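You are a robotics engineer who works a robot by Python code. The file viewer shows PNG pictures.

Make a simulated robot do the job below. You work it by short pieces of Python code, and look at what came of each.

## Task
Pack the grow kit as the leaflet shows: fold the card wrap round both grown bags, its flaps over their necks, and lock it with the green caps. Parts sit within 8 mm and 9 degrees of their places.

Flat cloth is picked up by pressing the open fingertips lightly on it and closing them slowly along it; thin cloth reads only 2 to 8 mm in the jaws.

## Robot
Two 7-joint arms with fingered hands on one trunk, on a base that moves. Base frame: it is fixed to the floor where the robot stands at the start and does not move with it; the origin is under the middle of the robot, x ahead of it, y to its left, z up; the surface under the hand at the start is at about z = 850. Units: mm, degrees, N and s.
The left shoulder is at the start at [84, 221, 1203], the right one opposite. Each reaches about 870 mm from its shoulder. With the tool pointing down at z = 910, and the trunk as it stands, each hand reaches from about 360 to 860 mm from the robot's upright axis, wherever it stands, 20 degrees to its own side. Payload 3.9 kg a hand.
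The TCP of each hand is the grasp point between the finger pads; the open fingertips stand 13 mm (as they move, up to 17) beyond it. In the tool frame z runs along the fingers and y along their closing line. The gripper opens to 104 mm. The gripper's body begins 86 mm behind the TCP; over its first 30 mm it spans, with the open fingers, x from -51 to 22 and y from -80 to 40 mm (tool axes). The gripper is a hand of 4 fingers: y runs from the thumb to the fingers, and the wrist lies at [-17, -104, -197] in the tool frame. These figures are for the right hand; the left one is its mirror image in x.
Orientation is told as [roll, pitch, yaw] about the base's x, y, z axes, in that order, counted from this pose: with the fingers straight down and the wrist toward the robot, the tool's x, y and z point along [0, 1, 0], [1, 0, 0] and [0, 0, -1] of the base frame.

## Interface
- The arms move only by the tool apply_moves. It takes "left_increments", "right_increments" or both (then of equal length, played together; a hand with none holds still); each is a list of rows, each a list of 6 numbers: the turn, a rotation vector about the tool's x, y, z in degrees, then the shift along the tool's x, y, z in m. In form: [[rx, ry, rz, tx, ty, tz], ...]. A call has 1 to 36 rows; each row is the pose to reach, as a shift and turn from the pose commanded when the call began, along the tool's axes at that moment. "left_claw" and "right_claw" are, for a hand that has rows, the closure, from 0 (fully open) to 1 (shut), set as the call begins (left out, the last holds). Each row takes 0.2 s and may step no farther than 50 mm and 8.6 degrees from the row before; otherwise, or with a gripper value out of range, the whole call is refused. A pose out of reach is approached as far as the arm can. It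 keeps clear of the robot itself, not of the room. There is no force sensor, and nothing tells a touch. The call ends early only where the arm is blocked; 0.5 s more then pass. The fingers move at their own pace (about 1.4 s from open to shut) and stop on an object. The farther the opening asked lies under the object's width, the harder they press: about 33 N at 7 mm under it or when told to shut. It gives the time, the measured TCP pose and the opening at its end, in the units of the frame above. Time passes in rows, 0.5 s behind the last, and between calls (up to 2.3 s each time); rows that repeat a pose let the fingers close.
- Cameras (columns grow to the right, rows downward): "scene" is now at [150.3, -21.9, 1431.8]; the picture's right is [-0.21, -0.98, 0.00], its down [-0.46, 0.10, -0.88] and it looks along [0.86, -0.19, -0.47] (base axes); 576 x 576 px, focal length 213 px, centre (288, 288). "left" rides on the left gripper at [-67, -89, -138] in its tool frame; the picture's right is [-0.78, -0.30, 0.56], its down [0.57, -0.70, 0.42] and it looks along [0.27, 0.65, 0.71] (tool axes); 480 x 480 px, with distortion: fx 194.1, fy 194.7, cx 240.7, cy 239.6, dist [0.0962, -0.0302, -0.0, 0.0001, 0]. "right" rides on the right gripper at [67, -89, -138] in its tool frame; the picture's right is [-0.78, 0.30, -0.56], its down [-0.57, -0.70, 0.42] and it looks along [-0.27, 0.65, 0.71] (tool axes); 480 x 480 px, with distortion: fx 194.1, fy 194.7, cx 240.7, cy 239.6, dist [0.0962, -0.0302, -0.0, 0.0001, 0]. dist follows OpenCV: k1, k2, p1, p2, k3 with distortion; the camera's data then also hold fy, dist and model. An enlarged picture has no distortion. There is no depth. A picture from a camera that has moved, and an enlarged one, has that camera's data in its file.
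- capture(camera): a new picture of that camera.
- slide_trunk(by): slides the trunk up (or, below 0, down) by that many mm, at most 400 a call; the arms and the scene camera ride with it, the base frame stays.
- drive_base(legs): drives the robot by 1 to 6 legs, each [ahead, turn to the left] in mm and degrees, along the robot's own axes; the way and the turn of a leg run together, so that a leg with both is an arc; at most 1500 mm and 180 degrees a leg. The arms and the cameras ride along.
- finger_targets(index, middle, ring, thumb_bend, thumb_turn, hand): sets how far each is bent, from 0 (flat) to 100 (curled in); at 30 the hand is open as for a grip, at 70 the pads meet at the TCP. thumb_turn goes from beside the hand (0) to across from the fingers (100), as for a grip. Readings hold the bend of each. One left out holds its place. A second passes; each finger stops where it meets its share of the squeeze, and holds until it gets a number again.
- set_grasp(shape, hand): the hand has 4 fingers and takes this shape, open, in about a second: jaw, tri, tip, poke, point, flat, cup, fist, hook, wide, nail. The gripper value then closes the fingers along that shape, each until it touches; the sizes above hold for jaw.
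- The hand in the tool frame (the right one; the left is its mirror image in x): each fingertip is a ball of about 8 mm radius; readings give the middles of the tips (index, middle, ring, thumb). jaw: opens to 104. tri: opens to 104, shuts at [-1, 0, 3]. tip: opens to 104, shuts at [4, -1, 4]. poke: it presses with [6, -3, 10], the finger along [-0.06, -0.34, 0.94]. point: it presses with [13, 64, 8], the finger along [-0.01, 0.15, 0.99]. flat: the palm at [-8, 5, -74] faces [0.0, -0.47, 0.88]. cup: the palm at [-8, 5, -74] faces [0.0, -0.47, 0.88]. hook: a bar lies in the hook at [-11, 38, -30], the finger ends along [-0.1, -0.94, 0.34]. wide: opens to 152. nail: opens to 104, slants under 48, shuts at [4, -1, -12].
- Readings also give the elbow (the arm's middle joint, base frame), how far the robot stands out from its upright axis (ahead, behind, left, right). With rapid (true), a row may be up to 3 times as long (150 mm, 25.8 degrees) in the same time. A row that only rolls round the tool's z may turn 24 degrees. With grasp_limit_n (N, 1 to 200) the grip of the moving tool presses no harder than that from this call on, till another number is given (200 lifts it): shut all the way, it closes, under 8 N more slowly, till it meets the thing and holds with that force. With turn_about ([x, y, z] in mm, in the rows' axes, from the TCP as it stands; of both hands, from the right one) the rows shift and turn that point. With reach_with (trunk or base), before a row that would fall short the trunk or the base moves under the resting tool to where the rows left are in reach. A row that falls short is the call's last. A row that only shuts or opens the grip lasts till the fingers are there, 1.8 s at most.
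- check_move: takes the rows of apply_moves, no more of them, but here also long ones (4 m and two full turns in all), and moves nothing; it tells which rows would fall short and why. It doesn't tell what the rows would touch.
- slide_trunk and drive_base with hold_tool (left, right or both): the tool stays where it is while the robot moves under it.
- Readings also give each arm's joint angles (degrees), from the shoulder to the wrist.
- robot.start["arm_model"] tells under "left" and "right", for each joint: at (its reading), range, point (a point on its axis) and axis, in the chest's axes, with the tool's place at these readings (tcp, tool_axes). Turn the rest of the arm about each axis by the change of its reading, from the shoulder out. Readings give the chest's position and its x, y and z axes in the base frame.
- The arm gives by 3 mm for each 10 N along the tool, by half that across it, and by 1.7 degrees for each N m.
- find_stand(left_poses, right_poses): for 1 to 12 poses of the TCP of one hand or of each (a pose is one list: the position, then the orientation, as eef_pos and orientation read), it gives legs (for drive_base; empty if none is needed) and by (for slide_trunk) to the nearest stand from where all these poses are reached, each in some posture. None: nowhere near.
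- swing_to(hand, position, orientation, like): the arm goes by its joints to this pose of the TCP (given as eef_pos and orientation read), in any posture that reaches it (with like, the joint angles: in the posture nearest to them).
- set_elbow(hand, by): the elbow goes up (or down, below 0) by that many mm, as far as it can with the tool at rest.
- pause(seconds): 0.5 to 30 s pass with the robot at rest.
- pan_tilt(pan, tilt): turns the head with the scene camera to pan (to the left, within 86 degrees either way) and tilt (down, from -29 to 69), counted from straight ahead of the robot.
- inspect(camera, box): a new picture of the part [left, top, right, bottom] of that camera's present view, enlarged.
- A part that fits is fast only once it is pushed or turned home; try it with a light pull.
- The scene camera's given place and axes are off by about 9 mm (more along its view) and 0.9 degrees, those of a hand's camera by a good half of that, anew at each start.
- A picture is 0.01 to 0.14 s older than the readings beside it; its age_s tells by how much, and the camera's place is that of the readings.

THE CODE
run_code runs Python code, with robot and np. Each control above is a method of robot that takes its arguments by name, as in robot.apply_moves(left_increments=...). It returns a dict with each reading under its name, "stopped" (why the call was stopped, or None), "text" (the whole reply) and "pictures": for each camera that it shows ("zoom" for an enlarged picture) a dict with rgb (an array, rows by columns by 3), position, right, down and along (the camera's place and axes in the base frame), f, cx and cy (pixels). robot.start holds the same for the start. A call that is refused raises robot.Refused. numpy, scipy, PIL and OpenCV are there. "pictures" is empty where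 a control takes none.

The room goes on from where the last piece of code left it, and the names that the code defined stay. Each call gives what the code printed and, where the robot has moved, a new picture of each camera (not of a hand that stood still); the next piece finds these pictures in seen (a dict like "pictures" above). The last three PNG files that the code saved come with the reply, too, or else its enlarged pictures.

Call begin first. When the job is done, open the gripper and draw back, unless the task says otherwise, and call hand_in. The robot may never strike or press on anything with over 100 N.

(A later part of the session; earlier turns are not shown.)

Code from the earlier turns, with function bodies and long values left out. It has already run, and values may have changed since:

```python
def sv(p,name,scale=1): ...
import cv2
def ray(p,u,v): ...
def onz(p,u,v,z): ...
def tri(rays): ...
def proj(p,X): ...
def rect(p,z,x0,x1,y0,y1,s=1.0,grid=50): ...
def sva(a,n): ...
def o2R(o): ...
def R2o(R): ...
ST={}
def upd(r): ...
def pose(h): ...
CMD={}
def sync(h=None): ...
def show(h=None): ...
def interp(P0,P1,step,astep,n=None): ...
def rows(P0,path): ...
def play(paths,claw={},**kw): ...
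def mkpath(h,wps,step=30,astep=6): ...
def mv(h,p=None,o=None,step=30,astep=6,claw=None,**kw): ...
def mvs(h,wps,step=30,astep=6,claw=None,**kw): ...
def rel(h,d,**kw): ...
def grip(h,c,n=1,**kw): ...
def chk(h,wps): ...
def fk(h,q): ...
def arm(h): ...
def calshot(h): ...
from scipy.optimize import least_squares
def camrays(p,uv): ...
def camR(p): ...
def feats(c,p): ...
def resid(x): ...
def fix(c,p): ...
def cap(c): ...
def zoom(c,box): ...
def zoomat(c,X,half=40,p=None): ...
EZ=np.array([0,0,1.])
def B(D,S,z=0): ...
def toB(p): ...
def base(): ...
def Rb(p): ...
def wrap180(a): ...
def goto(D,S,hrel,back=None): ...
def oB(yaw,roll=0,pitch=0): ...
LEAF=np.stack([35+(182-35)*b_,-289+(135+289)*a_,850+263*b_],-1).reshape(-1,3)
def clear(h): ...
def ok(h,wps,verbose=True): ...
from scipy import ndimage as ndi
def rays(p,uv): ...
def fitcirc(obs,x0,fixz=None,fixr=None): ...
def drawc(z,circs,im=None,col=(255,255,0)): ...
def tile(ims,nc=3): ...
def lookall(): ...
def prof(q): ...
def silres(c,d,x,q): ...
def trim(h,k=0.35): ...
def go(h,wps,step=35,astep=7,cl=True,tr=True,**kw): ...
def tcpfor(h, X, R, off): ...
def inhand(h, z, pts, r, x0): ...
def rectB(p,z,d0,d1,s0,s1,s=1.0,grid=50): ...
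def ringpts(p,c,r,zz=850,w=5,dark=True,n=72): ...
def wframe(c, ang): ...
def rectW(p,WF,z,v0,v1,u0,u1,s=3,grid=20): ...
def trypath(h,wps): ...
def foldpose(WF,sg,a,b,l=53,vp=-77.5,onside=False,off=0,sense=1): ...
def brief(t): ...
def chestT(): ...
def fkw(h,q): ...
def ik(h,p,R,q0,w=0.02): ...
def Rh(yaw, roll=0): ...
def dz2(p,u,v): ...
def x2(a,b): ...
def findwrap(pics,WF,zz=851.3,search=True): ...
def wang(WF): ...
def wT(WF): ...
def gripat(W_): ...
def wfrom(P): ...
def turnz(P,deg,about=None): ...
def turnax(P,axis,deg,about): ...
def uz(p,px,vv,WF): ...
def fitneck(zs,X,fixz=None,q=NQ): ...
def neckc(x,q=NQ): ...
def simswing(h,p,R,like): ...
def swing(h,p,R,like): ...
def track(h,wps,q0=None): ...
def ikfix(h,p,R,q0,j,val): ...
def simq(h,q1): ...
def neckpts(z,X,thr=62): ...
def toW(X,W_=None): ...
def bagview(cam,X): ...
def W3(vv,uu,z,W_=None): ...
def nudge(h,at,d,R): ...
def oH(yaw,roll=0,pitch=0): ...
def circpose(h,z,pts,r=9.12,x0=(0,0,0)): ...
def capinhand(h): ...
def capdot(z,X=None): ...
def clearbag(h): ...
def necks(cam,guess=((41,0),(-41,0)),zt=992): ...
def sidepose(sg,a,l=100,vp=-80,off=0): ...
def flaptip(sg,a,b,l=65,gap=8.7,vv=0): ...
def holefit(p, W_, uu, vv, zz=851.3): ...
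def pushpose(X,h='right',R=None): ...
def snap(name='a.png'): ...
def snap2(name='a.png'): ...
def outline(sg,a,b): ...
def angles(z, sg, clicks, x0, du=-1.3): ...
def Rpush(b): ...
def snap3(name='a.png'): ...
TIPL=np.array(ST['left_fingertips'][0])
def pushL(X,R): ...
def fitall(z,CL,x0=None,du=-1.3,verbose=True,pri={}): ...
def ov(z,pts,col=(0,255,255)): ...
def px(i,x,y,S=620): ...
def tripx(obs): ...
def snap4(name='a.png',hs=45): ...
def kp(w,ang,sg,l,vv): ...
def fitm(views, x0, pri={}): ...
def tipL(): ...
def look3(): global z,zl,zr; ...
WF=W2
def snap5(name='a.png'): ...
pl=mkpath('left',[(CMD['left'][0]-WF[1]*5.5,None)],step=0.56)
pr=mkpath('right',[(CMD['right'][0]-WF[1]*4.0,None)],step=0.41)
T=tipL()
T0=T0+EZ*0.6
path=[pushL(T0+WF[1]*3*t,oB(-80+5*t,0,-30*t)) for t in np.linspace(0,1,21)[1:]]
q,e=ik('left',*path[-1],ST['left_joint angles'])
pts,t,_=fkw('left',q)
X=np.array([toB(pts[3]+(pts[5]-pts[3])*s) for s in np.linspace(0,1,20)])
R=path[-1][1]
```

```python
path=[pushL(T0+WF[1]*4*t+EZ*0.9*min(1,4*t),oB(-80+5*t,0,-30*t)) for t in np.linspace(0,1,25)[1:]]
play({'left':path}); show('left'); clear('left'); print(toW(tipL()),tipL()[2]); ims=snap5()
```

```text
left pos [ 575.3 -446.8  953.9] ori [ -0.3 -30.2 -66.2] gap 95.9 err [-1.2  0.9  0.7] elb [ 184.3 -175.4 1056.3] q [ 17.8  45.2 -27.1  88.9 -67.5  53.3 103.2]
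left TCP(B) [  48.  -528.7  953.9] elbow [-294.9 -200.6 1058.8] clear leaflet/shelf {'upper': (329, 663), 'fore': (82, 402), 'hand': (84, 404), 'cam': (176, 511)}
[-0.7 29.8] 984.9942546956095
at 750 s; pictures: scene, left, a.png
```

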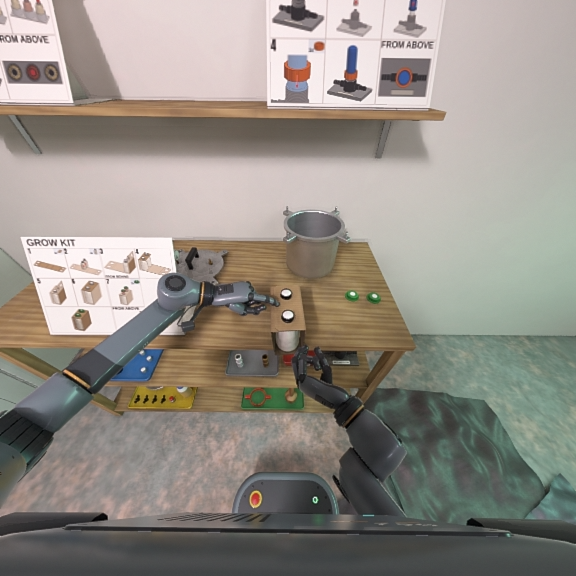

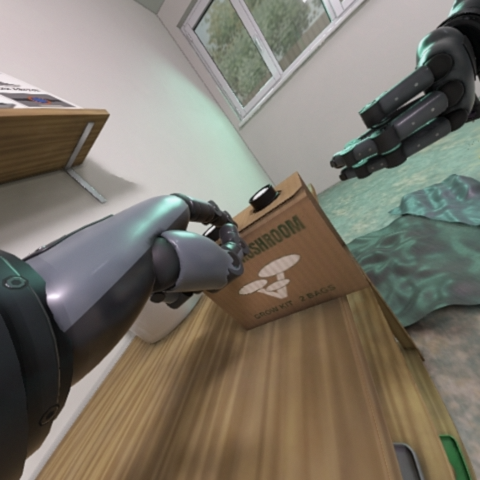

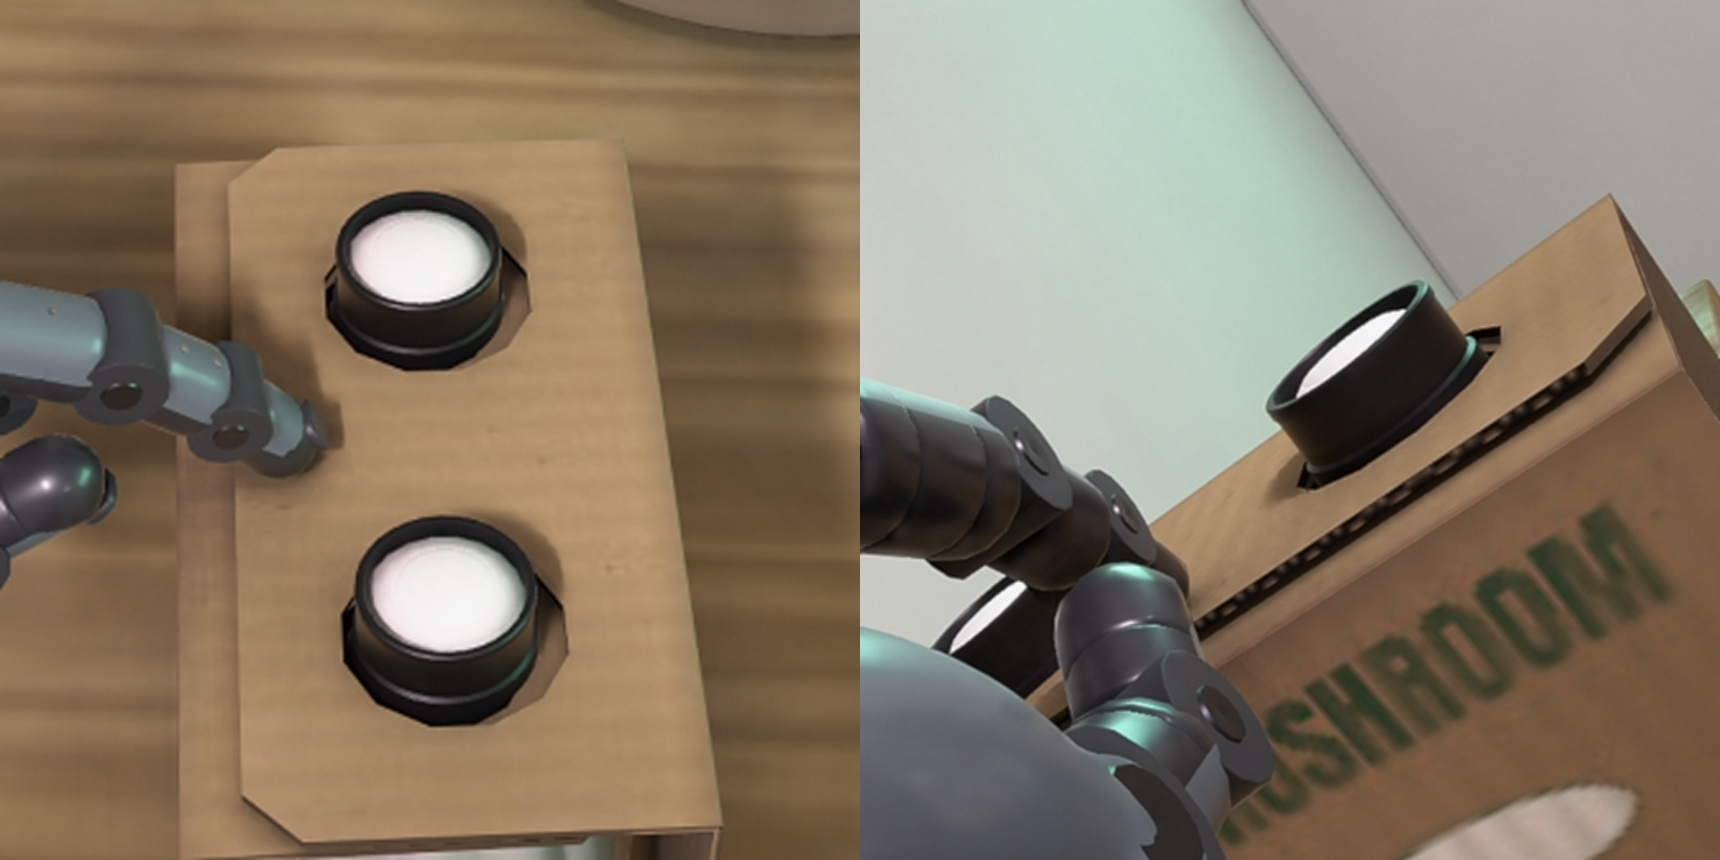

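```python
Pr,Rr=CMD['right']
wr=[(Pr-WF[1]*70+EZ*30,Rr),(B(-60,-770,1030),oB(85,-45,0)),(B(20,-800,1040),oB(65)),(B(207,-859,940),oB(40))]
print(trypath('right',wr))
go('right',wr,step=30); grip('right',0.47,grasp_limit_n=10); show(); print(toW(tipL()),tipL()[2], ST['chest position'])
```

```text
every row is in reach
right TCP(B) [ -69.3 -742.9  978.1] elbow [-578.6 -981.4 1058.2] clear leaflet/shelf {'upper': (749, 729), 'fore': (600, 674), 'hand': (462, 594), 'cam': (574, 703)}
right TCP(B) [ -61.6 -770.6 1028.8] elbow [-467.4 -985.3 1006.8] clear leaflet/shelf {'upper': (744, 723), 'fore': (627, 533), 'hand': (491, 497), 'cam': (622, 616)}
right TCP(B) [  20.9 -799.9 1039.5] elbow [-276.3 -981.6 1036.7] clear leaflet/shelf {'upper': (717, 656), 'fore': (600, 338), 'hand': (483, 340), 'cam': (594, 450)}
right TCP(B) [ 207.1 -861.5  942.2] elbow [-200.4 -946.8 1075.9] clear leaflet/shelf {'upper': (669, 571), 'fore': (602, 270), 'hand': (534, 272), 'cam': (556, 368)}
left pos [ 575.4 -446.9  953.9] ori [ -0.2 -30.2 -66.3] gap 95.9 err [-1.1  0.8  0.7] elb [ 186.2 -175.1 1055. ] q [ 17.9  45.4 -27.1  89.1 -67.6  53.3 103.5]
right pos [ 783.  -751.7  942.1] ori [-0.1 -0.2 48.6] gap 52.3 err [ 0.4 -1.6  1.3] elb [ 396.1 -896.7 1072.8] q [  38.6   27.5    3.9   58.9 -130.2   74.5  132.5]
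[-0.7 29. ] 984.2980098921468 [65.3, -608.3, 1249.7]
at 762 s; pictures: scene, right
```

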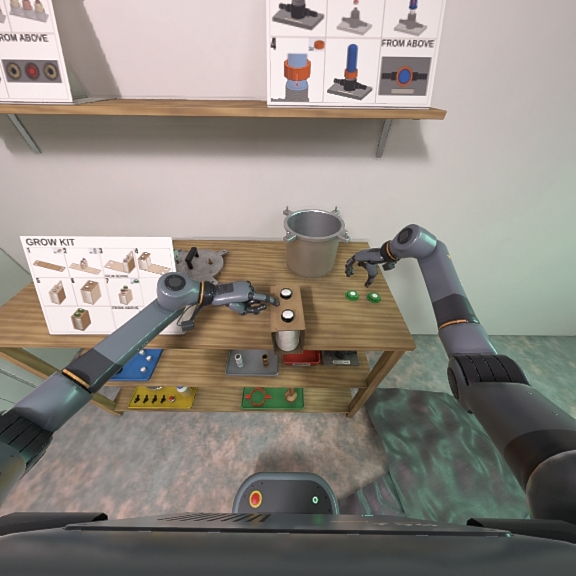

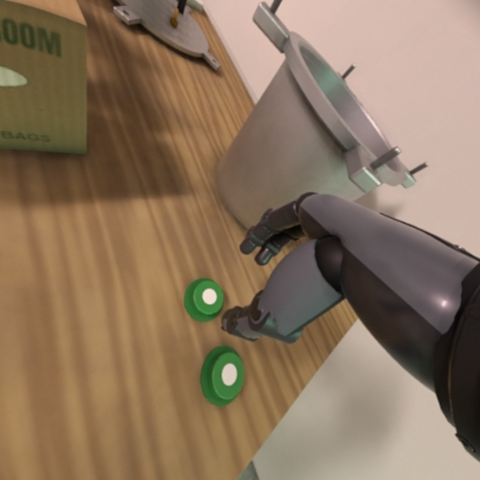

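```python
def capxy(cam,X,zt=864.0,half=30):
    z=zoomat(cam,X,half); cd=capdot(z,X)
    x,e=fitcirc([(z,cd)],[X[0],X[1],zt,9.05],fixz=zt); return x,e,z
for cam,hf in (('right',30),('scene',12)):
    for X in (B(207,-859,864),B(198.4,-936.6,864)):
        try:
            x,e,z=capxy(cam,X,half=hf); print(cam,toB(x[:3]),x[3].round(2),round(e,2))
        except Exception as ex: print(cam,ex)
for yaw in (-30,0,20,40,60):
    print(yaw,trypath('right',[(B(207,-859,865),oB(40)),(B(190,-840,1040),oB(40)),(W3(41,0,1040),oB(yaw)),(W3(41,0,990),oB(yaw))])[:150])
    print(yaw,trypath('right',[(B(207,-859,865),oB(40)),(B(190,-840,1040),oB(40)),(W3(-41,0,1040),oB(yaw)),(W3(-41,0,990),oB(yaw))])[:150])
```

```text
right [ 210.7 -858.3  864. ] 9.11 0.02
right [ 200.7 -939.1  864. ] 9.12 0.03
scene [ 208.3 -860.1  864. ] 9.06 0.06
scene [ 198.4 -939.9  864. ] 9.05 0.08
-30 right hand would fall short: row 3, 4 (row 3: joint 5, 7 at its end (1 is at the shoulder); short by 156.0 mm and 44.0 degrees; another posture of the
-30 right hand would fall short: row 3, 4 (row 3: joint 5, 7 at its end (1 is at the shoulder); short by 180.0 mm and 44.0 degrees; another posture of the
0 right hand would fall short: row 3, 4 (row 3: joint 5, 7 at its end (1 is at the shoulder); short by 113.0 mm and 18.0 degrees; another posture of the
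0 right hand would fall short: row 3, 4 (row 3: joint 5, 7 at its end (1 is at the shoulder); short by 132.0 mm and 18.0 degrees; another posture of the
20 right hand would fall short: row 3, 4 (row 3: joint 5, 7 at its end (1 is at the shoulder); short by 51.0 mm and 5.0 degrees; another posture of the a
20 right hand would fall short: row 3, 4 (row 3: joint 5, 7 at its end (1 is at the shoulder); short by 69.0 mm and 5.0 degrees; another posture of the a
40 every row is in reach
40 every row is in reach
60 every row is in reach
60 every row is in reach
at 762 s; pictures: scene, 1273_zoom.png, 1275_zoom.png, 1277_zoom.png
```

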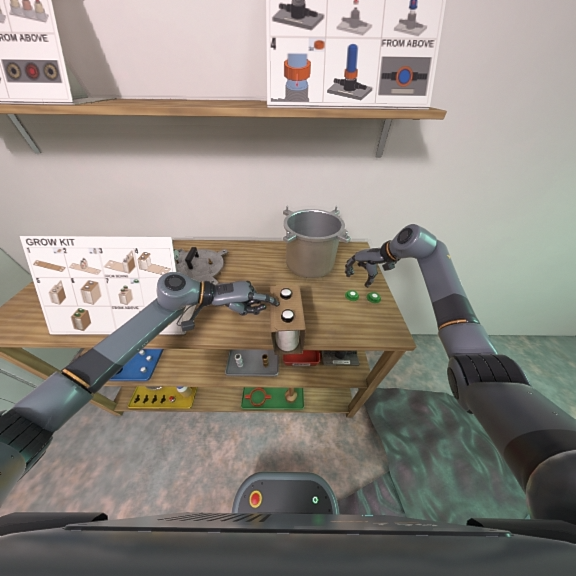

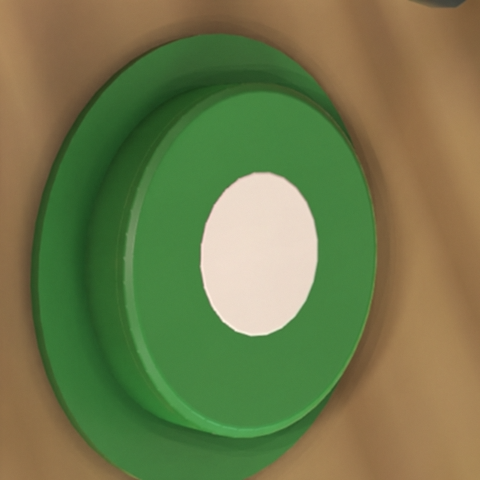

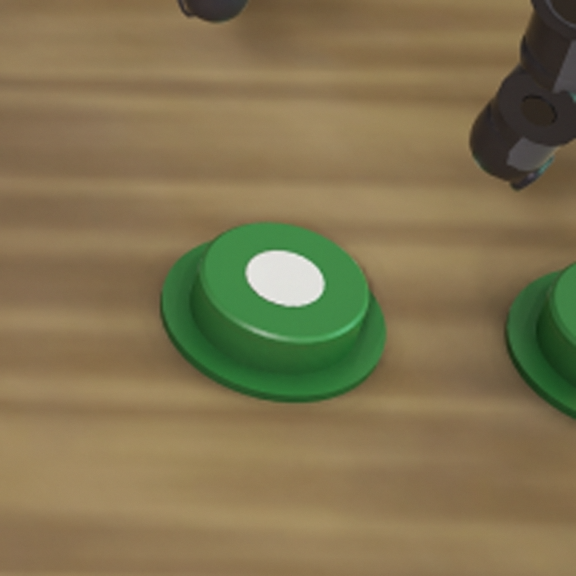

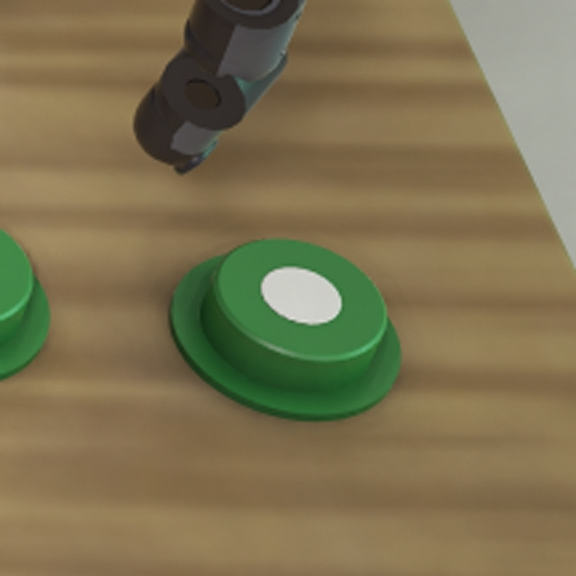

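```python
go('right',[(B(180,-870,1000),oB(40)),(B(40,-900,1020),oB(35))],step=30); show('right')
q=np.array(ST['right_joint angles']); q1,e=ik('right',B(40,-900,1020),oB(25),[q[0],q[1]+10,q[2]-15,q[3],q[4]+180,-q[5],q[6]-180]); print(e); simq('right',q1)
```

```text
right TCP(B) [ 178.1 -869.5  999.9] elbow [-212.3 -963.2 1075.3] clear leaflet/shelf {'upper': (688, 582), 'fore': (615, 252), 'hand': (538, 254), 'cam': (571, 348)}
right TCP(B) [  39.3 -900.5 1017.9] elbow [ -326.5 -1007.1  1032.1] clear leaflet/shelf {'upper': (737, 699), 'fore': (672, 372), 'hand': (580, 359), 'cam': (629, 455)}
right pos [ 623.  -815.7 1017.9] ori [-0.2 -0.1 43.8] gap 52.3 err [-0.4 -0.4 -1.4] elb [ 278.8 -975.1 1033. ] q [  12.    35.9   15.7  104.7 -122.5   91.   150.1]
0.007042967402753538
q1 [  9.3  35.3   3.2 125.2  46.1 -91.1  -0.4]
  tcp [  39.  -899.1 1017.2] tilt 0.1 wrist [ -37.2 -972.7 1213.6] elbow [ -326.5 -1007.1  1032.1]
  tcp [  88.9 -814.1 1182.9] tilt 50.2 wrist [ -61.5 -968.4 1241. ] elbow [ -328.6 -1005.8  1030.3]
  tcp [ 101.9 -867.4 1336.6] tilt 85.6 wrist [ -74.7 -977.1 1255.4] elbow [ -330.9 -1004.4  1028.5]
  tcp [ 139.  -981.4 1322.6] tilt 79.7 wrist [ -73.3 -986.2 1254. ] elbow [ -333.2 -1003.1  1026.7]
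  tcp [ 148.1 -988.1 1161.3] tilt 41.3 wrist [ -61.  -983.  1239.1] elbow [ -335.5 -1001.7  1024.9]
  tcp [  40. -900. 1020.] tilt 0.0 wrist [ -47.5 -959.3 1216.5] elbow [ -338.  -1000.3  1023.1]
at 765 s; pictures: scene, right
```

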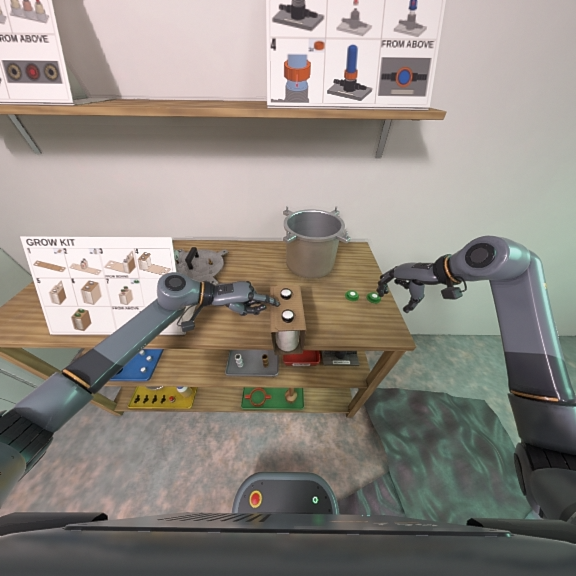

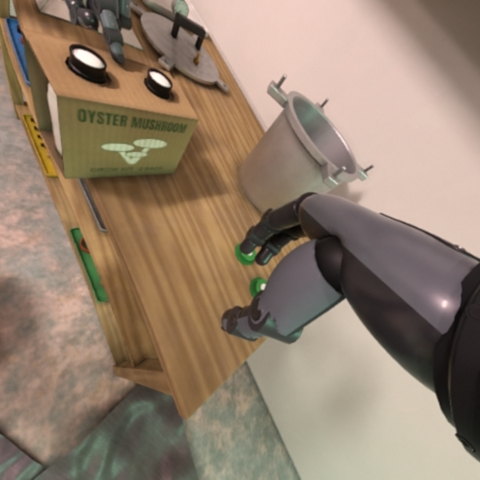

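```python
qm=(q+q1)/2; qm[5]=-18; _,tm,Rm=fkw('right',qm); print(toB(tm))
swing('right',tm,Rm,qm); show('right')
swing('right',B(40,-900,1020),oB(25),q1); show(); print(toW(tipL()),tipL()[2], ST['chest position'])
for yaw in (-30,0,20,40):
    print(yaw,trypath('right',[(B(207,-859,940),oB(20)),(B(207,-859,865),oB(20)),(B(190,-840,1040),oB(20)),(W3(41,0,1040),oB(yaw)),(W3(41,0,990),oB(yaw))])[:150])
    print(yaw,trypath('right',[(B(207,-859,940),oB(20)),(B(207,-859,865),oB(20)),(B(190,-840,1040),oB(20)),(W3(-41,0,1040),oB(yaw)),(W3(-41,0,990),oB(yaw))])[:150])
```

```text
[ 130.9 -994.6 1339.9]
right pos [ 726.8 -895.4 1339.2] ori [ 41.1 -81.4 -37.9] gap 52.4 err [-0.6 -0.4 -0.4] elb [  236.  -1087.6  1338.1] q [ 10.2 109.7 -24.  113.8 -48.5 -56.6 155.6]
left pos [ 575.5 -446.9  953.8] ori [ -0.2 -30.2 -66.3] gap 96.0 err [-1.   0.8  0.6] elb [ 183.5 -172.5 1055.2] q [ 17.7  45.  -26.7  89.  -68.   53.6 103.5]
right pos [ 622.1 -814.5 1019.6] ori [-0.1  0.2 33.8] gap 52.4 err [-0.9  0.4 -0.3] elb [  262.5 -1008.7  1049.5] q [  8.   43.7   0.5 126.   50.9 -85.6   4.3]
[-0.9 28.9] 985.2785695075893 [65.1, -609.0, 1250.4]
-30 every row is in reach
-30 every row is in reach
0 every row is in reach
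0 every row is in reach
20 every row is in reach
20 every row is in reach
40 every row is in reach
40 every row is in reach
at 772 s; pictures: scene, right
```

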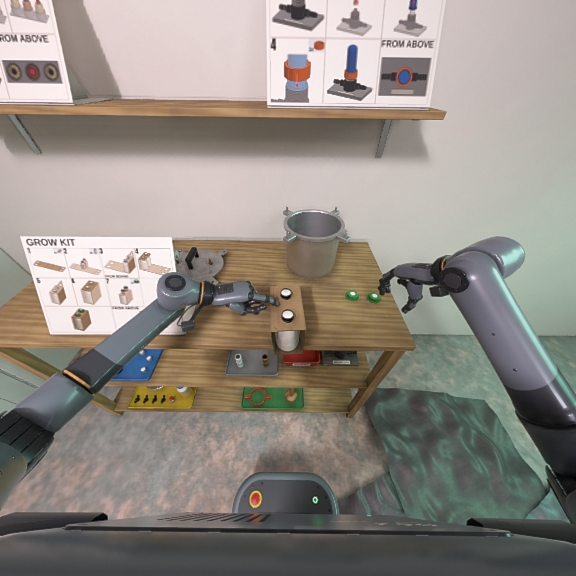

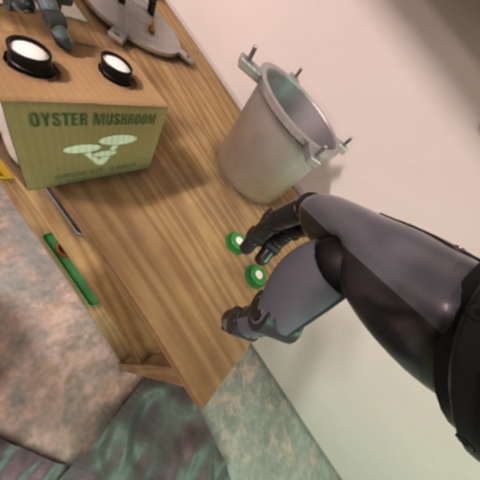

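```python
Rc=oB(20); OFF=[-1,0.9,0]
C1=B(209.5,-859,864)
go('right',[(tcpfor('right',C1+EZ*80,Rc,OFF),Rc)],step=30); go('right',[(tcpfor('right',C1+EZ*28,Rc,OFF),Rc)],step=10,cl=False); show('right')
x,e,z=capxy('right',C1,half=40); print(toB(x[:3]),x[3],e); C1=x[:3].copy()
x,e,z=capxy('scene',C1,half=14); print(toB(x[:3]),x[3],e); print(ST['right_fingertips'])
```

```text
right TCP(B) [ 208.  -857.4  945.1] elbow [-223.5 -966.1 1065.8] clear leaflet/shelf {'upper': (693, 596), 'fore': (572, 284), 'hand': (531, 286), 'cam': (514, 362)}
right pos [ 784.5 -750.   892.6] ori [ 0.   0.  28.8] gap 52.4 err [ 0.6 -1.   0.4] elb [ 363.8 -913.9 1054.7] q [ 31.9  30.8 -20.9  79.5  38.8 -62.5   1.1]
[ 210.8 -859.7  864. ] 9.126180247035357 0.027498247817951328
[ 208.3 -860.   864. ] 9.060020440639471 0.06025305837166074
[[9.8, 35.0, 3.4], [-10.8, 34.8, 3.9], [-29.7, -6.5, -53.5], [0.1, -35.6, 3.1]]
at 775 s; pictures: scene, right, left, 1309_zoom.png, 1311_zoom.png
```

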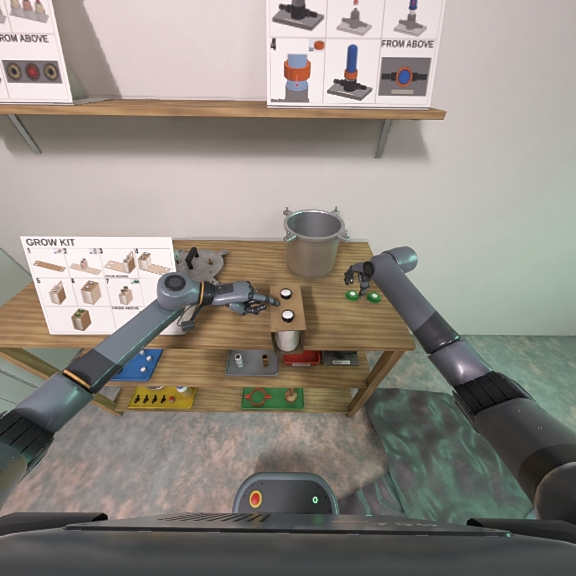

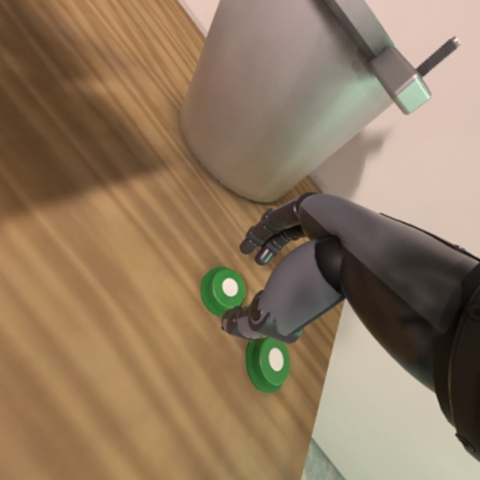

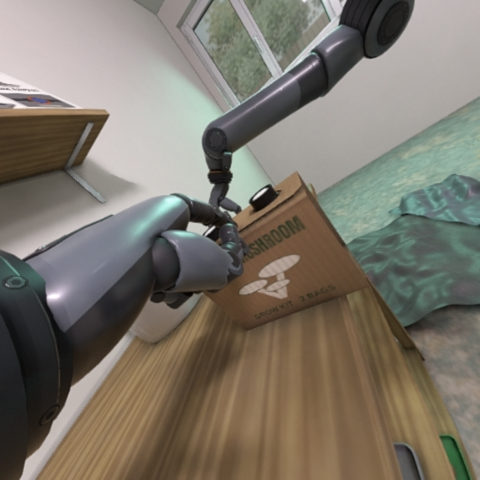

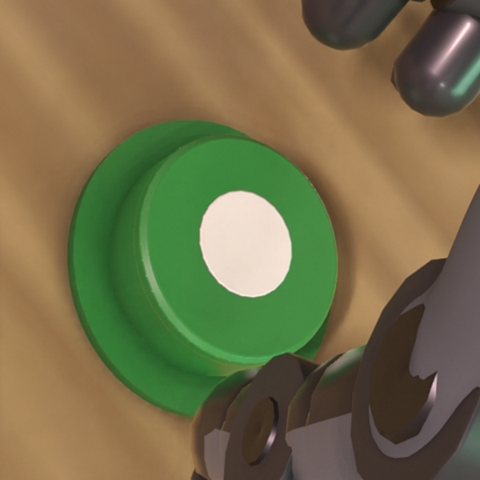

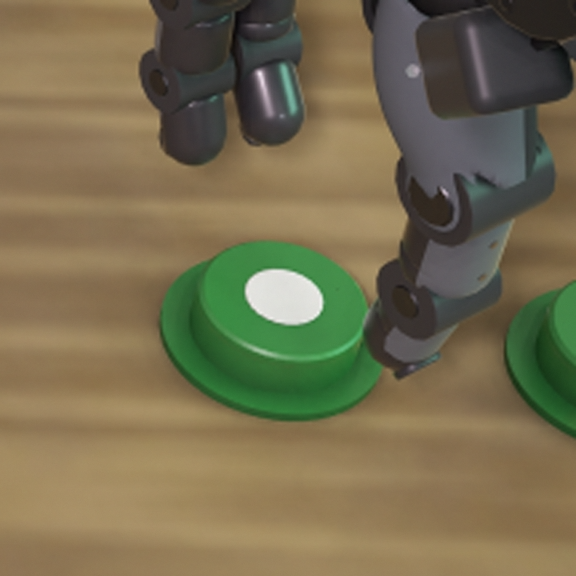

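```python
def settle(h,P,R=None,n=2,tol=0.35):
    for i in range(n):
        e=P-pose(h)[0]
        if np.linalg.norm(e)<tol: break
        mv(h,CMD[h][0]+0.8*e,None,step=5)
    return pose(h)[0]-P
C1=B(210.2,-859.7,864); P=tcpfor('right',C1+EZ*0.9,Rc,OFF)
mv('right',P+EZ*6,Rc,step=6); mv('right',P+EZ*0.5,Rc,step=2); print(settle('right',P)); show('right')
grip('right',1.0,grasp_limit_n=10); print(ST['right_finger_gap'],ST['right_fingertips'])
z0,o=capinhand('right')
rel('right',(0,0,12),step=3); rel('right',(0,0,40),step=10); print(ST['right_finger_gap']); z1,o=capinhand('right')
```

```text
[ 0.7 -0.2  0.2]
right pos [ 785.1 -749.2  865.1] ori [ 0.   0.  28.7] gap 52.4 err [ 0.9 -0.1  0.9] elb [ 360.7 -907.7 1051.6] q [ 31.3  29.5 -21.9  76.1  38.2 -58.9  -0.1]
35.0 [[8.3, 23.5, 3.2], [-11.5, 25.1, 3.3], [-30.1, -7.1, -54.9], [0.2, -26.4, 3.5]]
cap in hand (centre, axis lean x,y deg) (array([ 0.6, -1.1,  0. ]), array([-0.8, -1.3]), 0.022)
31.2
cap in hand (centre, axis lean x,y deg) (array([-0.8,  1.5,  0.4]), array([-2.9, -1.4]), 0.021)
at 783 s; pictures: scene, right, left, 1319_zoom.png, 1323_zoom.png
```

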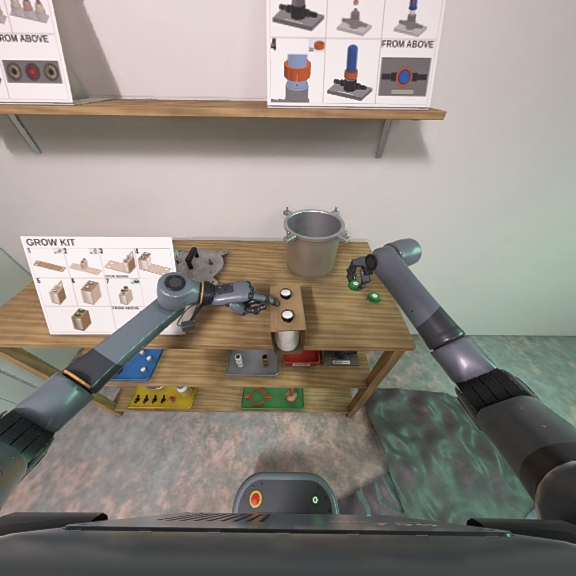

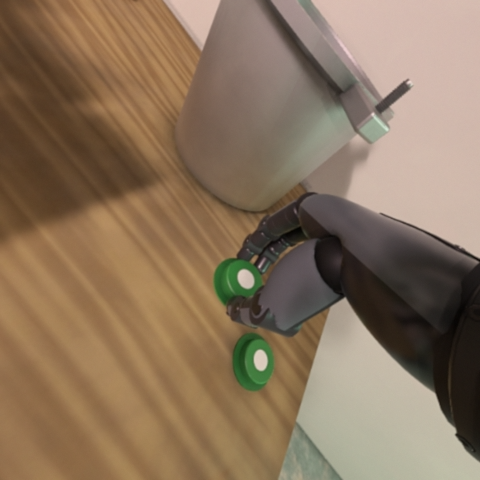

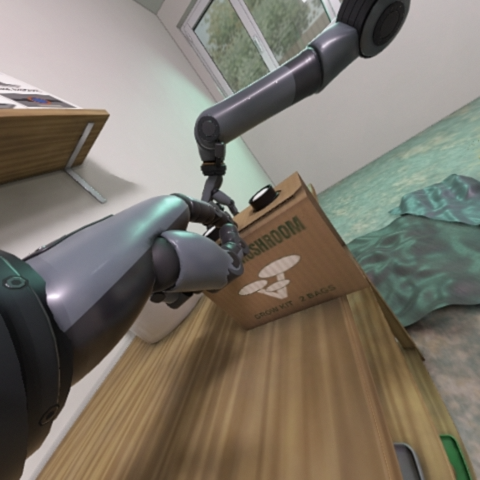

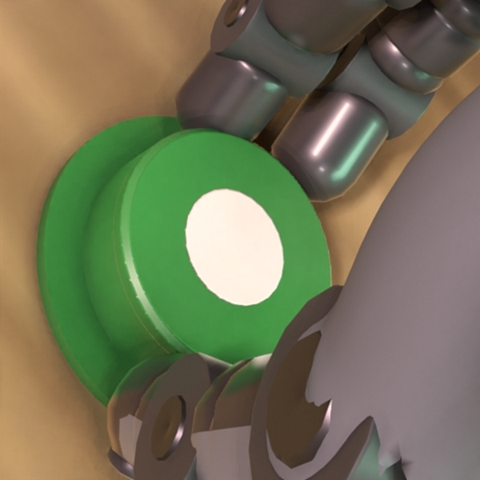

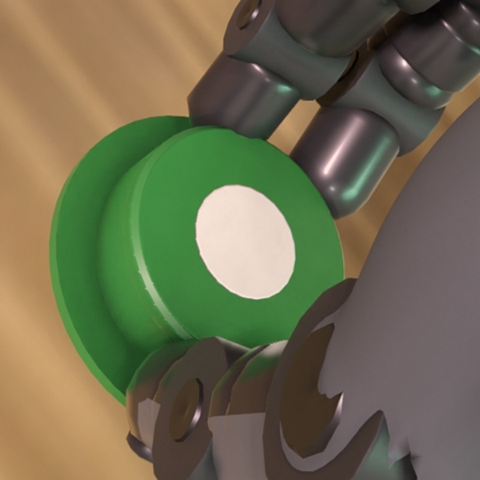

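```python
r=upd(robot.pause(seconds=1.5)); print(ST['right_finger_gap'],ST['right_fingertips']); z1,o=capinhand('right')
go('right',[(B(190,-840,1040),oB(20))],step=25); print(ST['right_finger_gap'],ST['right_fingertips'])
go('right',[(W3(-41,-30,1050),oB(10))],step=20); print(ST['right_finger_gap'],ST['right_fingertips']); z1,o=capinhand('right'); show()
```

```text
31.2 [[8.3, 23.5, 3.2], [-10.7, 23.6, 3.2], [-30.0, -5.0, -63.5], [-0.3, -24.8, 2.2]]
cap in hand (centre, axis lean x,y deg) (array([-0.8,  1.5,  0.4]), array([-2.8, -1.3]), 0.021)
right TCP(B) [ 190.9 -840.7 1040.9] elbow [-208.5 -973.4 1086.4] clear leaflet/shelf {'upper': (697, 573), 'fore': (569, 240), 'hand': (511, 233), 'cam': (507, 310)}
31.2 [[8.3, 23.5, 3.2], [-10.7, 23.6, 3.2], [-30.0, -5.0, -63.5], [-0.3, -24.8, 2.2]]
right TCP(B) [  13.1 -645.8 1050.5] elbow [-234.1 -909.4 1028.2] clear leaflet/shelf {'upper': (638, 624), 'fore': (441, 408), 'hand': (350, 363), 'cam': (384, 454)}
30.5 [[8.3, 23.5, 3.2], [-10.7, 22.8, 3.5], [-30.0, -5.0, -63.5], [-0.3, -24.8, 2.2]]
cap in hand (centre, axis lean x,y deg) (array([ 1.1, -0.3,  2.3]), array([ 0.1, -1.5]), 0.023)
left pos [ 575.5 -446.8  954. ] ori [ -0.2 -30.2 -66.3] gap 0.0 err [-1.   0.9  0.8] elb [ 183.5 -172.5 1055.2] q [ 17.7  45.  -26.7  89.  -68.   53.6 103.5]
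right pos [ 558.5 -567.9 1050.5] ori [ 0.2  0.  18.7] gap 30.5 err [ 0.2 -0.2  0.3] elb [ 353.  -865.6 1028.1] q [  31.    21.6  -39.4  128.    14.1 -105.5   47.2]
at 790 s; pictures: scene, right, left, 1327_zoom.png, 1333_zoom.png
```

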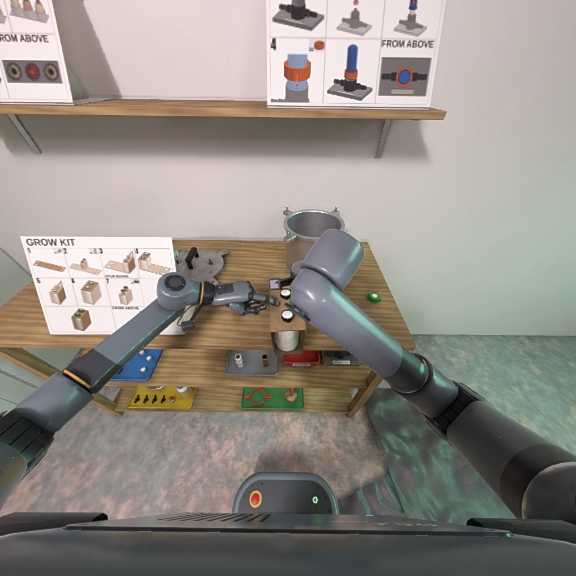

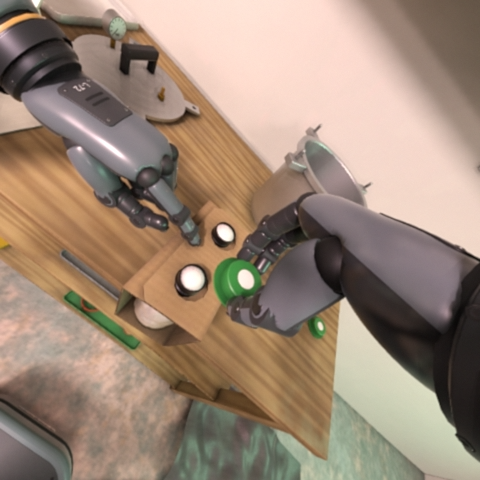

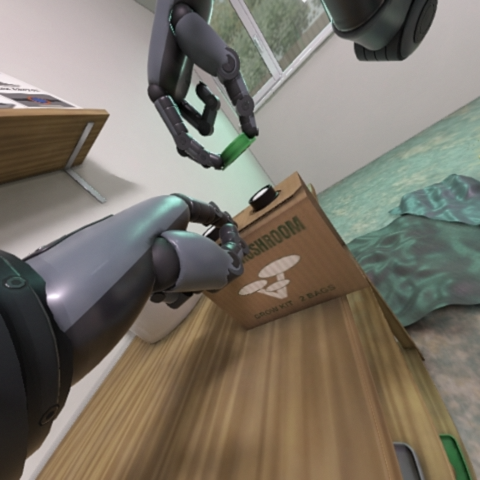

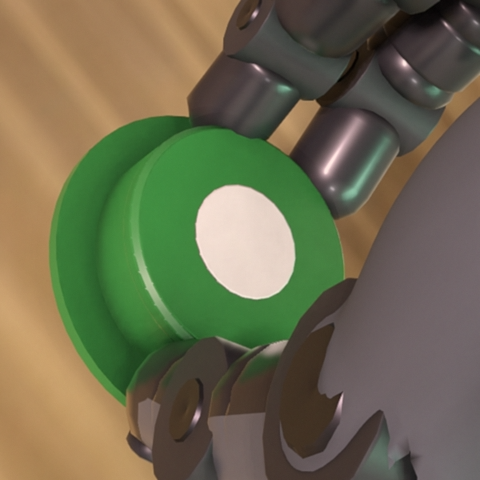

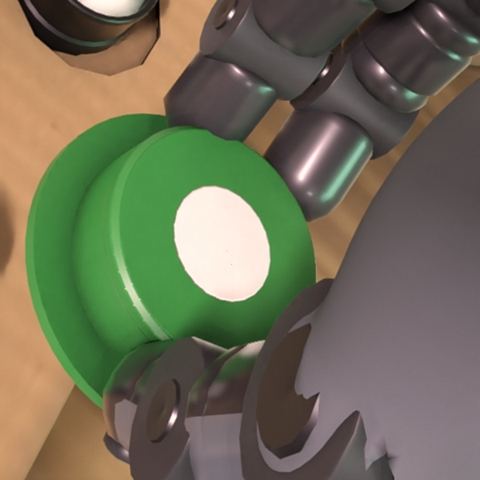

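```python
r=upd(robot.set_elbow(hand='right',by=150)); show('right'); Rc=oB(5)
go('right',[(W3(-41,-25,1035),Rc)],step=10); show('right')
NX=W3(-41,2,992)
ims=[zoomat('scene',NX+EZ*15,25),zoomat('right',NX,35),zoomat('left',NX+EZ*10,45)]
sva(tile([cv2.resize(i['rgb'],(640,640),interpolation=cv2.INTER_CUBIC) for i in ims]),'a.png')
```

```text
right pos [ 558.2 -568.1 1050.4] ori [ 0.1  0.1 18.7] gap 30.5 err [-0.1 -0.4  0.2] elb [ 421.1 -957.5 1172.6] q [ 55.2  51.9 -59.9 133.3  38.8 -88.4  75.3]
right TCP(B) [  12.9 -641.1 1035.6] elbow [-177.3 -997.9 1164.1] clear leaflet/shelf {'upper': (714, 512), 'fore': (426, 415), 'hand': (343, 373), 'cam': (366, 455)}
right pos [ 557.6 -563.2 1035.6] ori [ 0.1  0.1 13.8] gap 30.5 err [ 0.3 -0.3  0.4] elb [ 422.9 -946.2 1167.8] q [ 54.8  48.9 -62.5 131.7  35.1 -91.3  80.5]
at 792 s; pictures: scene, right, a.png
```

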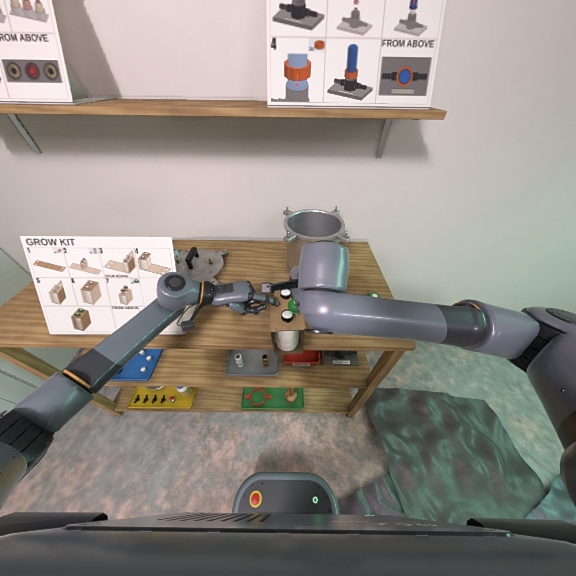

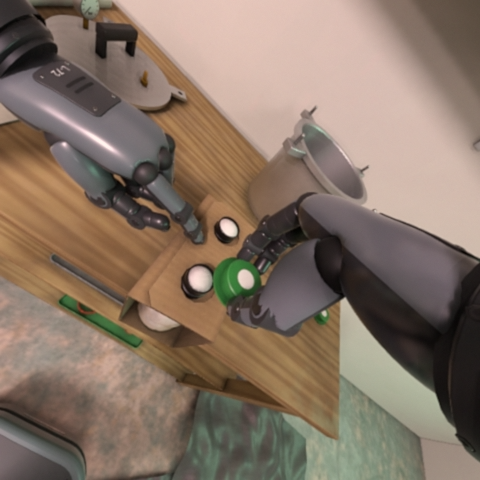

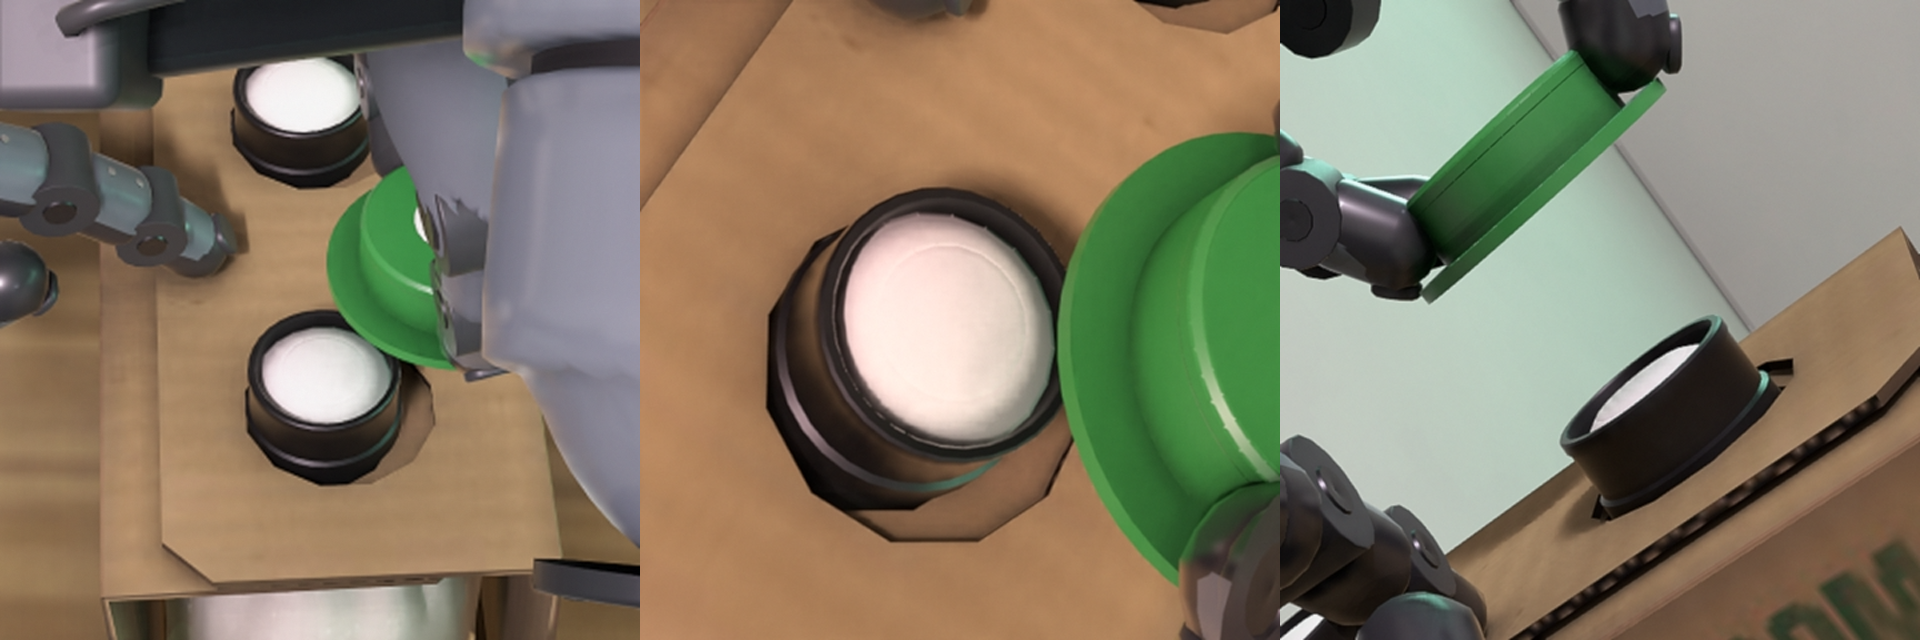

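```python
def edgepts(z,X,r,kind,arc=85,srch=2.5,side=1,n=60,axis=None):
    # circle (centre X, radius r, level); far (side=1) or near (side=-1) arc; kind 'dark' or 'green' = inside
    im=cv2.GaussianBlur(z['rgb'].astype(np.float32),(0,0),0.8); d=X[:2]-np.array(z['position'])[:2]; a0=np.arctan2(d[1],d[0])+(0 if side==1 else np.pi)
    t=a0+np.radians(np.linspace(-arc,arc,n)); out=[]; sc=z['f']/np.linalg.norm(X-z['position'])
    circ=lambda t: proj(z,np.c_[X[0]+r*np.cos(t),X[1]+r*np.sin(t),np.full(len(t),X[2])])
    uv=circ(t); tg=circ(t+1e-3)-uv; nn=np.c_[tg[:,1],-tg[:,0]]; nn/=np.linalg.norm(nn,axis=1)[:,None]; c=proj(z,X)
    nn*=np.sign(np.sum(nn*(uv-c),1))[:,None]; s=np.arange(-srch*sc,srch*sc,0.25)
    for p,m in zip(uv,nn):
        q=p+np.outer(s,m)
        if q.min()<0 or q.max()>im.shape[0]-1: continue
        v=np.stack([ndi.map_coordinates(im[...,k],[q[:,1],q[:,0]],order=1) for k in range(3)],1)
        f=v[:,0] if kind=='dark' else -(v[:,1]-v[:,0])
        g=np.gradient(f); j=np.argmax(g[10:-10])+10; lo,hi=f[j-10],f[j+10]
        if hi-lo<(45 if kind=='dark' else 22): continue
        if kind=='dark' and (v[j-10].max()>85 or v[j+10,1]>1.3*v[j+10,0] ): continue
        k=j-10+np.argmax(f[j-10:j+11]>(lo+hi)/2); fr=((lo+hi)/2-f[k-1])/(f[k]-f[k-1]+1e-9); out.append(q[k-1]+fr*(q[k]-q[k-1]))
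    return np.array(out)
def circres(z,uv,X,r):
    t=np.linspace(0,2*np.pi,721); c=proj(z,np.c_[X[0]+r*np.cos(t),X[1]+r*np.sin(t),np.full(len(t),X[2])]); sc=z['f']/np.linalg.norm(X-z['position'])
    d=uv[:,None]-c[None,:-1]; j=np.argmin((d**2).sum(2),1); tg=c[j+1]-c[j]; tg/=np.linalg.norm(tg,axis=1)[:,None]; e=uv-c[j]
    return (e[:,0]*tg[:,1]-e[:,1]*tg[:,0])/sc
def fitrim(zs,X,r,kind,fixz=None,it=3,**kw):
    X=np.array(X,float)
    for i in range(it):
        U=[edgepts(z,X,r,kind,srch=3.5 if i==0 else 2,**kw) for z in zs]
        f=lambda x: np.concatenate([circres(z,u,np.array([x[0],x[1],x[2] if fixz is None else fixz]),r) for z,u in zip(zs,U) if len(u)]+[[0 if fixz is None else x[2]-fixz]])
        s=least_squares(f,X,loss='cauchy',f_scale=0.2,diff_step=1e-5); X=s.x
    return X,U,round(float(np.median(np.abs(s.fun))),3)
def ovc(z,X,r,U=None,im=None):
    im=drawc(z,[(X[0],X[1],X[2],r)],im)
    if U is not None:
        for u,v in U: cv2.circle(im,(int(round(u)),int(round(v))),1,(255,0,0),-1)
    return im
for z,nm in zip(ims,('scene','right','left')):
    X,U,e=fitrim([z],W3(-42.5,2,991.5),15.3,'dark',fixz=991.5); print(nm,toW(X),e,len(U[0]))
XN,U,e=fitrim(ims,W3(-42.5,2,991.5),15.3,'dark'); print('all',toW(XN),XN[2],e)
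sva(tile([cv2.resize(ovc(z,XN,15.3,u),(640,640),interpolation=cv2.INTER_CUBIC) for z,u in zip(ims,U)]),'a.png')
```

```text
scene [-41.9   2. ] 0.04 34
right [-40.3   2.4] 0.046 22
left [-40.3   7.7] 0.047 49
all [-39.2   1.2] 990.3741409805449 0.131
at 792 s; pictures: a.png
```

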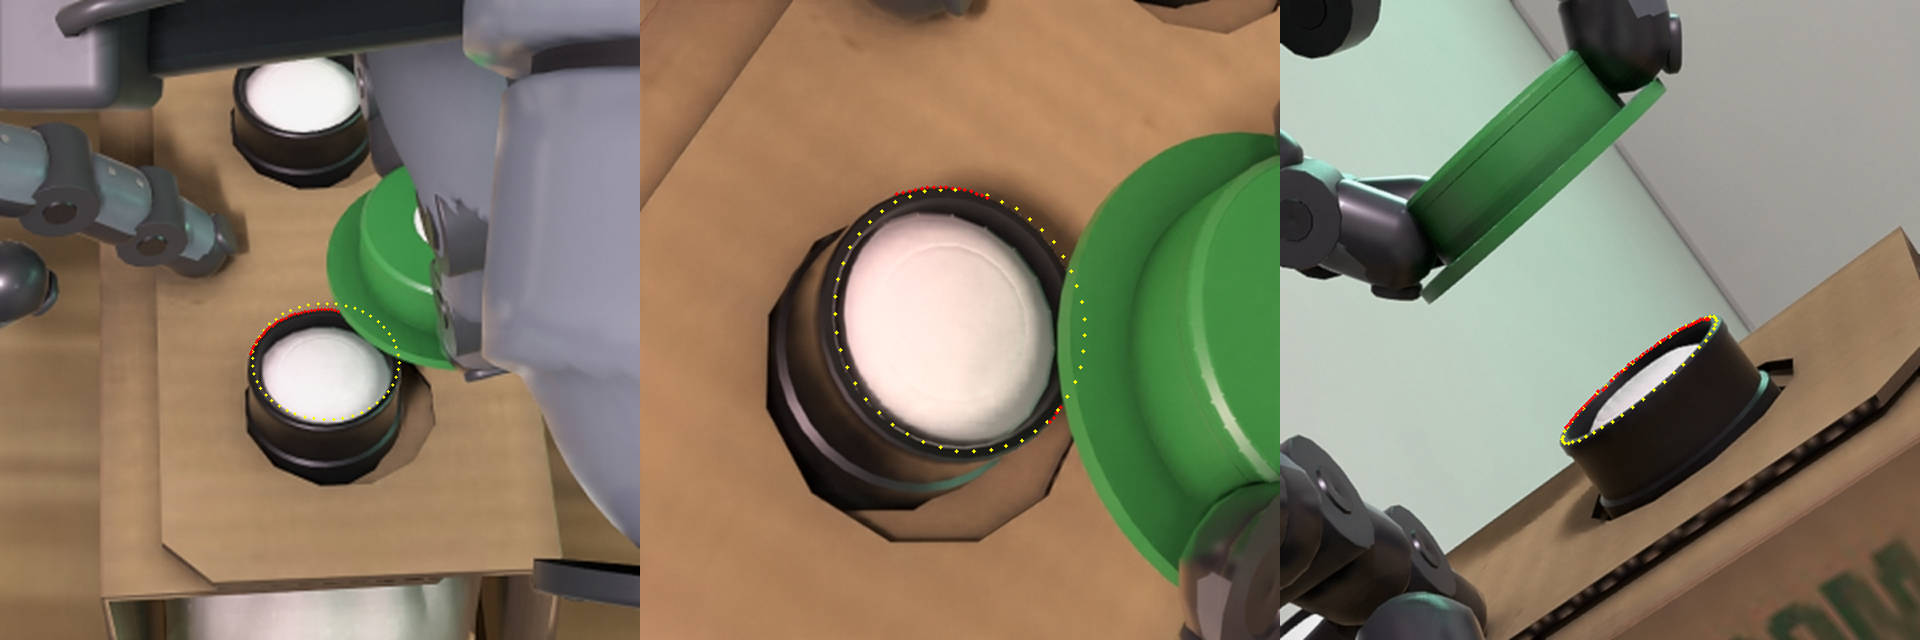

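```python
XN=W3(-40.6,2.2,991); CO=np.array([-0.5,0.6,0.8])
P=XN+EZ*20-Rc@CO
go('right',[(P+EZ*12,Rc)],step=6,cl=False); mv('right',P,Rc,step=3); print(settle('right',P)); show('right'); print(ST['right_finger_gap'],ST['right_fingertips'])
def snap6(X,name='a.png'):
    ims=[zoomat('scene',X+EZ*5,16),zoomat('right',X+EZ*10,45),zoomat('left',X+EZ*6,32)]
    sva(tile([cv2.resize(i['rgb'],(640,640),interpolation=cv2.INTER_CUBIC) for i in ims]),name); return ims
ims=snap6(XN)
```

```text
[-1.  -0.5  0.2]
right pos [ 550.2 -536.2 1012. ] ori [ 0.2  0.1 13.8] gap 30.8 err [-2.4  0.8 -1.2] elb [ 431.8 -920.4 1154.3] q [ 55.9  43.8 -67.4 127.9  31.3 -91.   83.3]
30.8 [[9.3, 23.3, 3.9], [-11.4, 22.3, 4.0], [-30.0, -5.0, -63.5], [-0.3, -24.8, 2.2]]
at 797 s; pictures: scene, right, a.png
```

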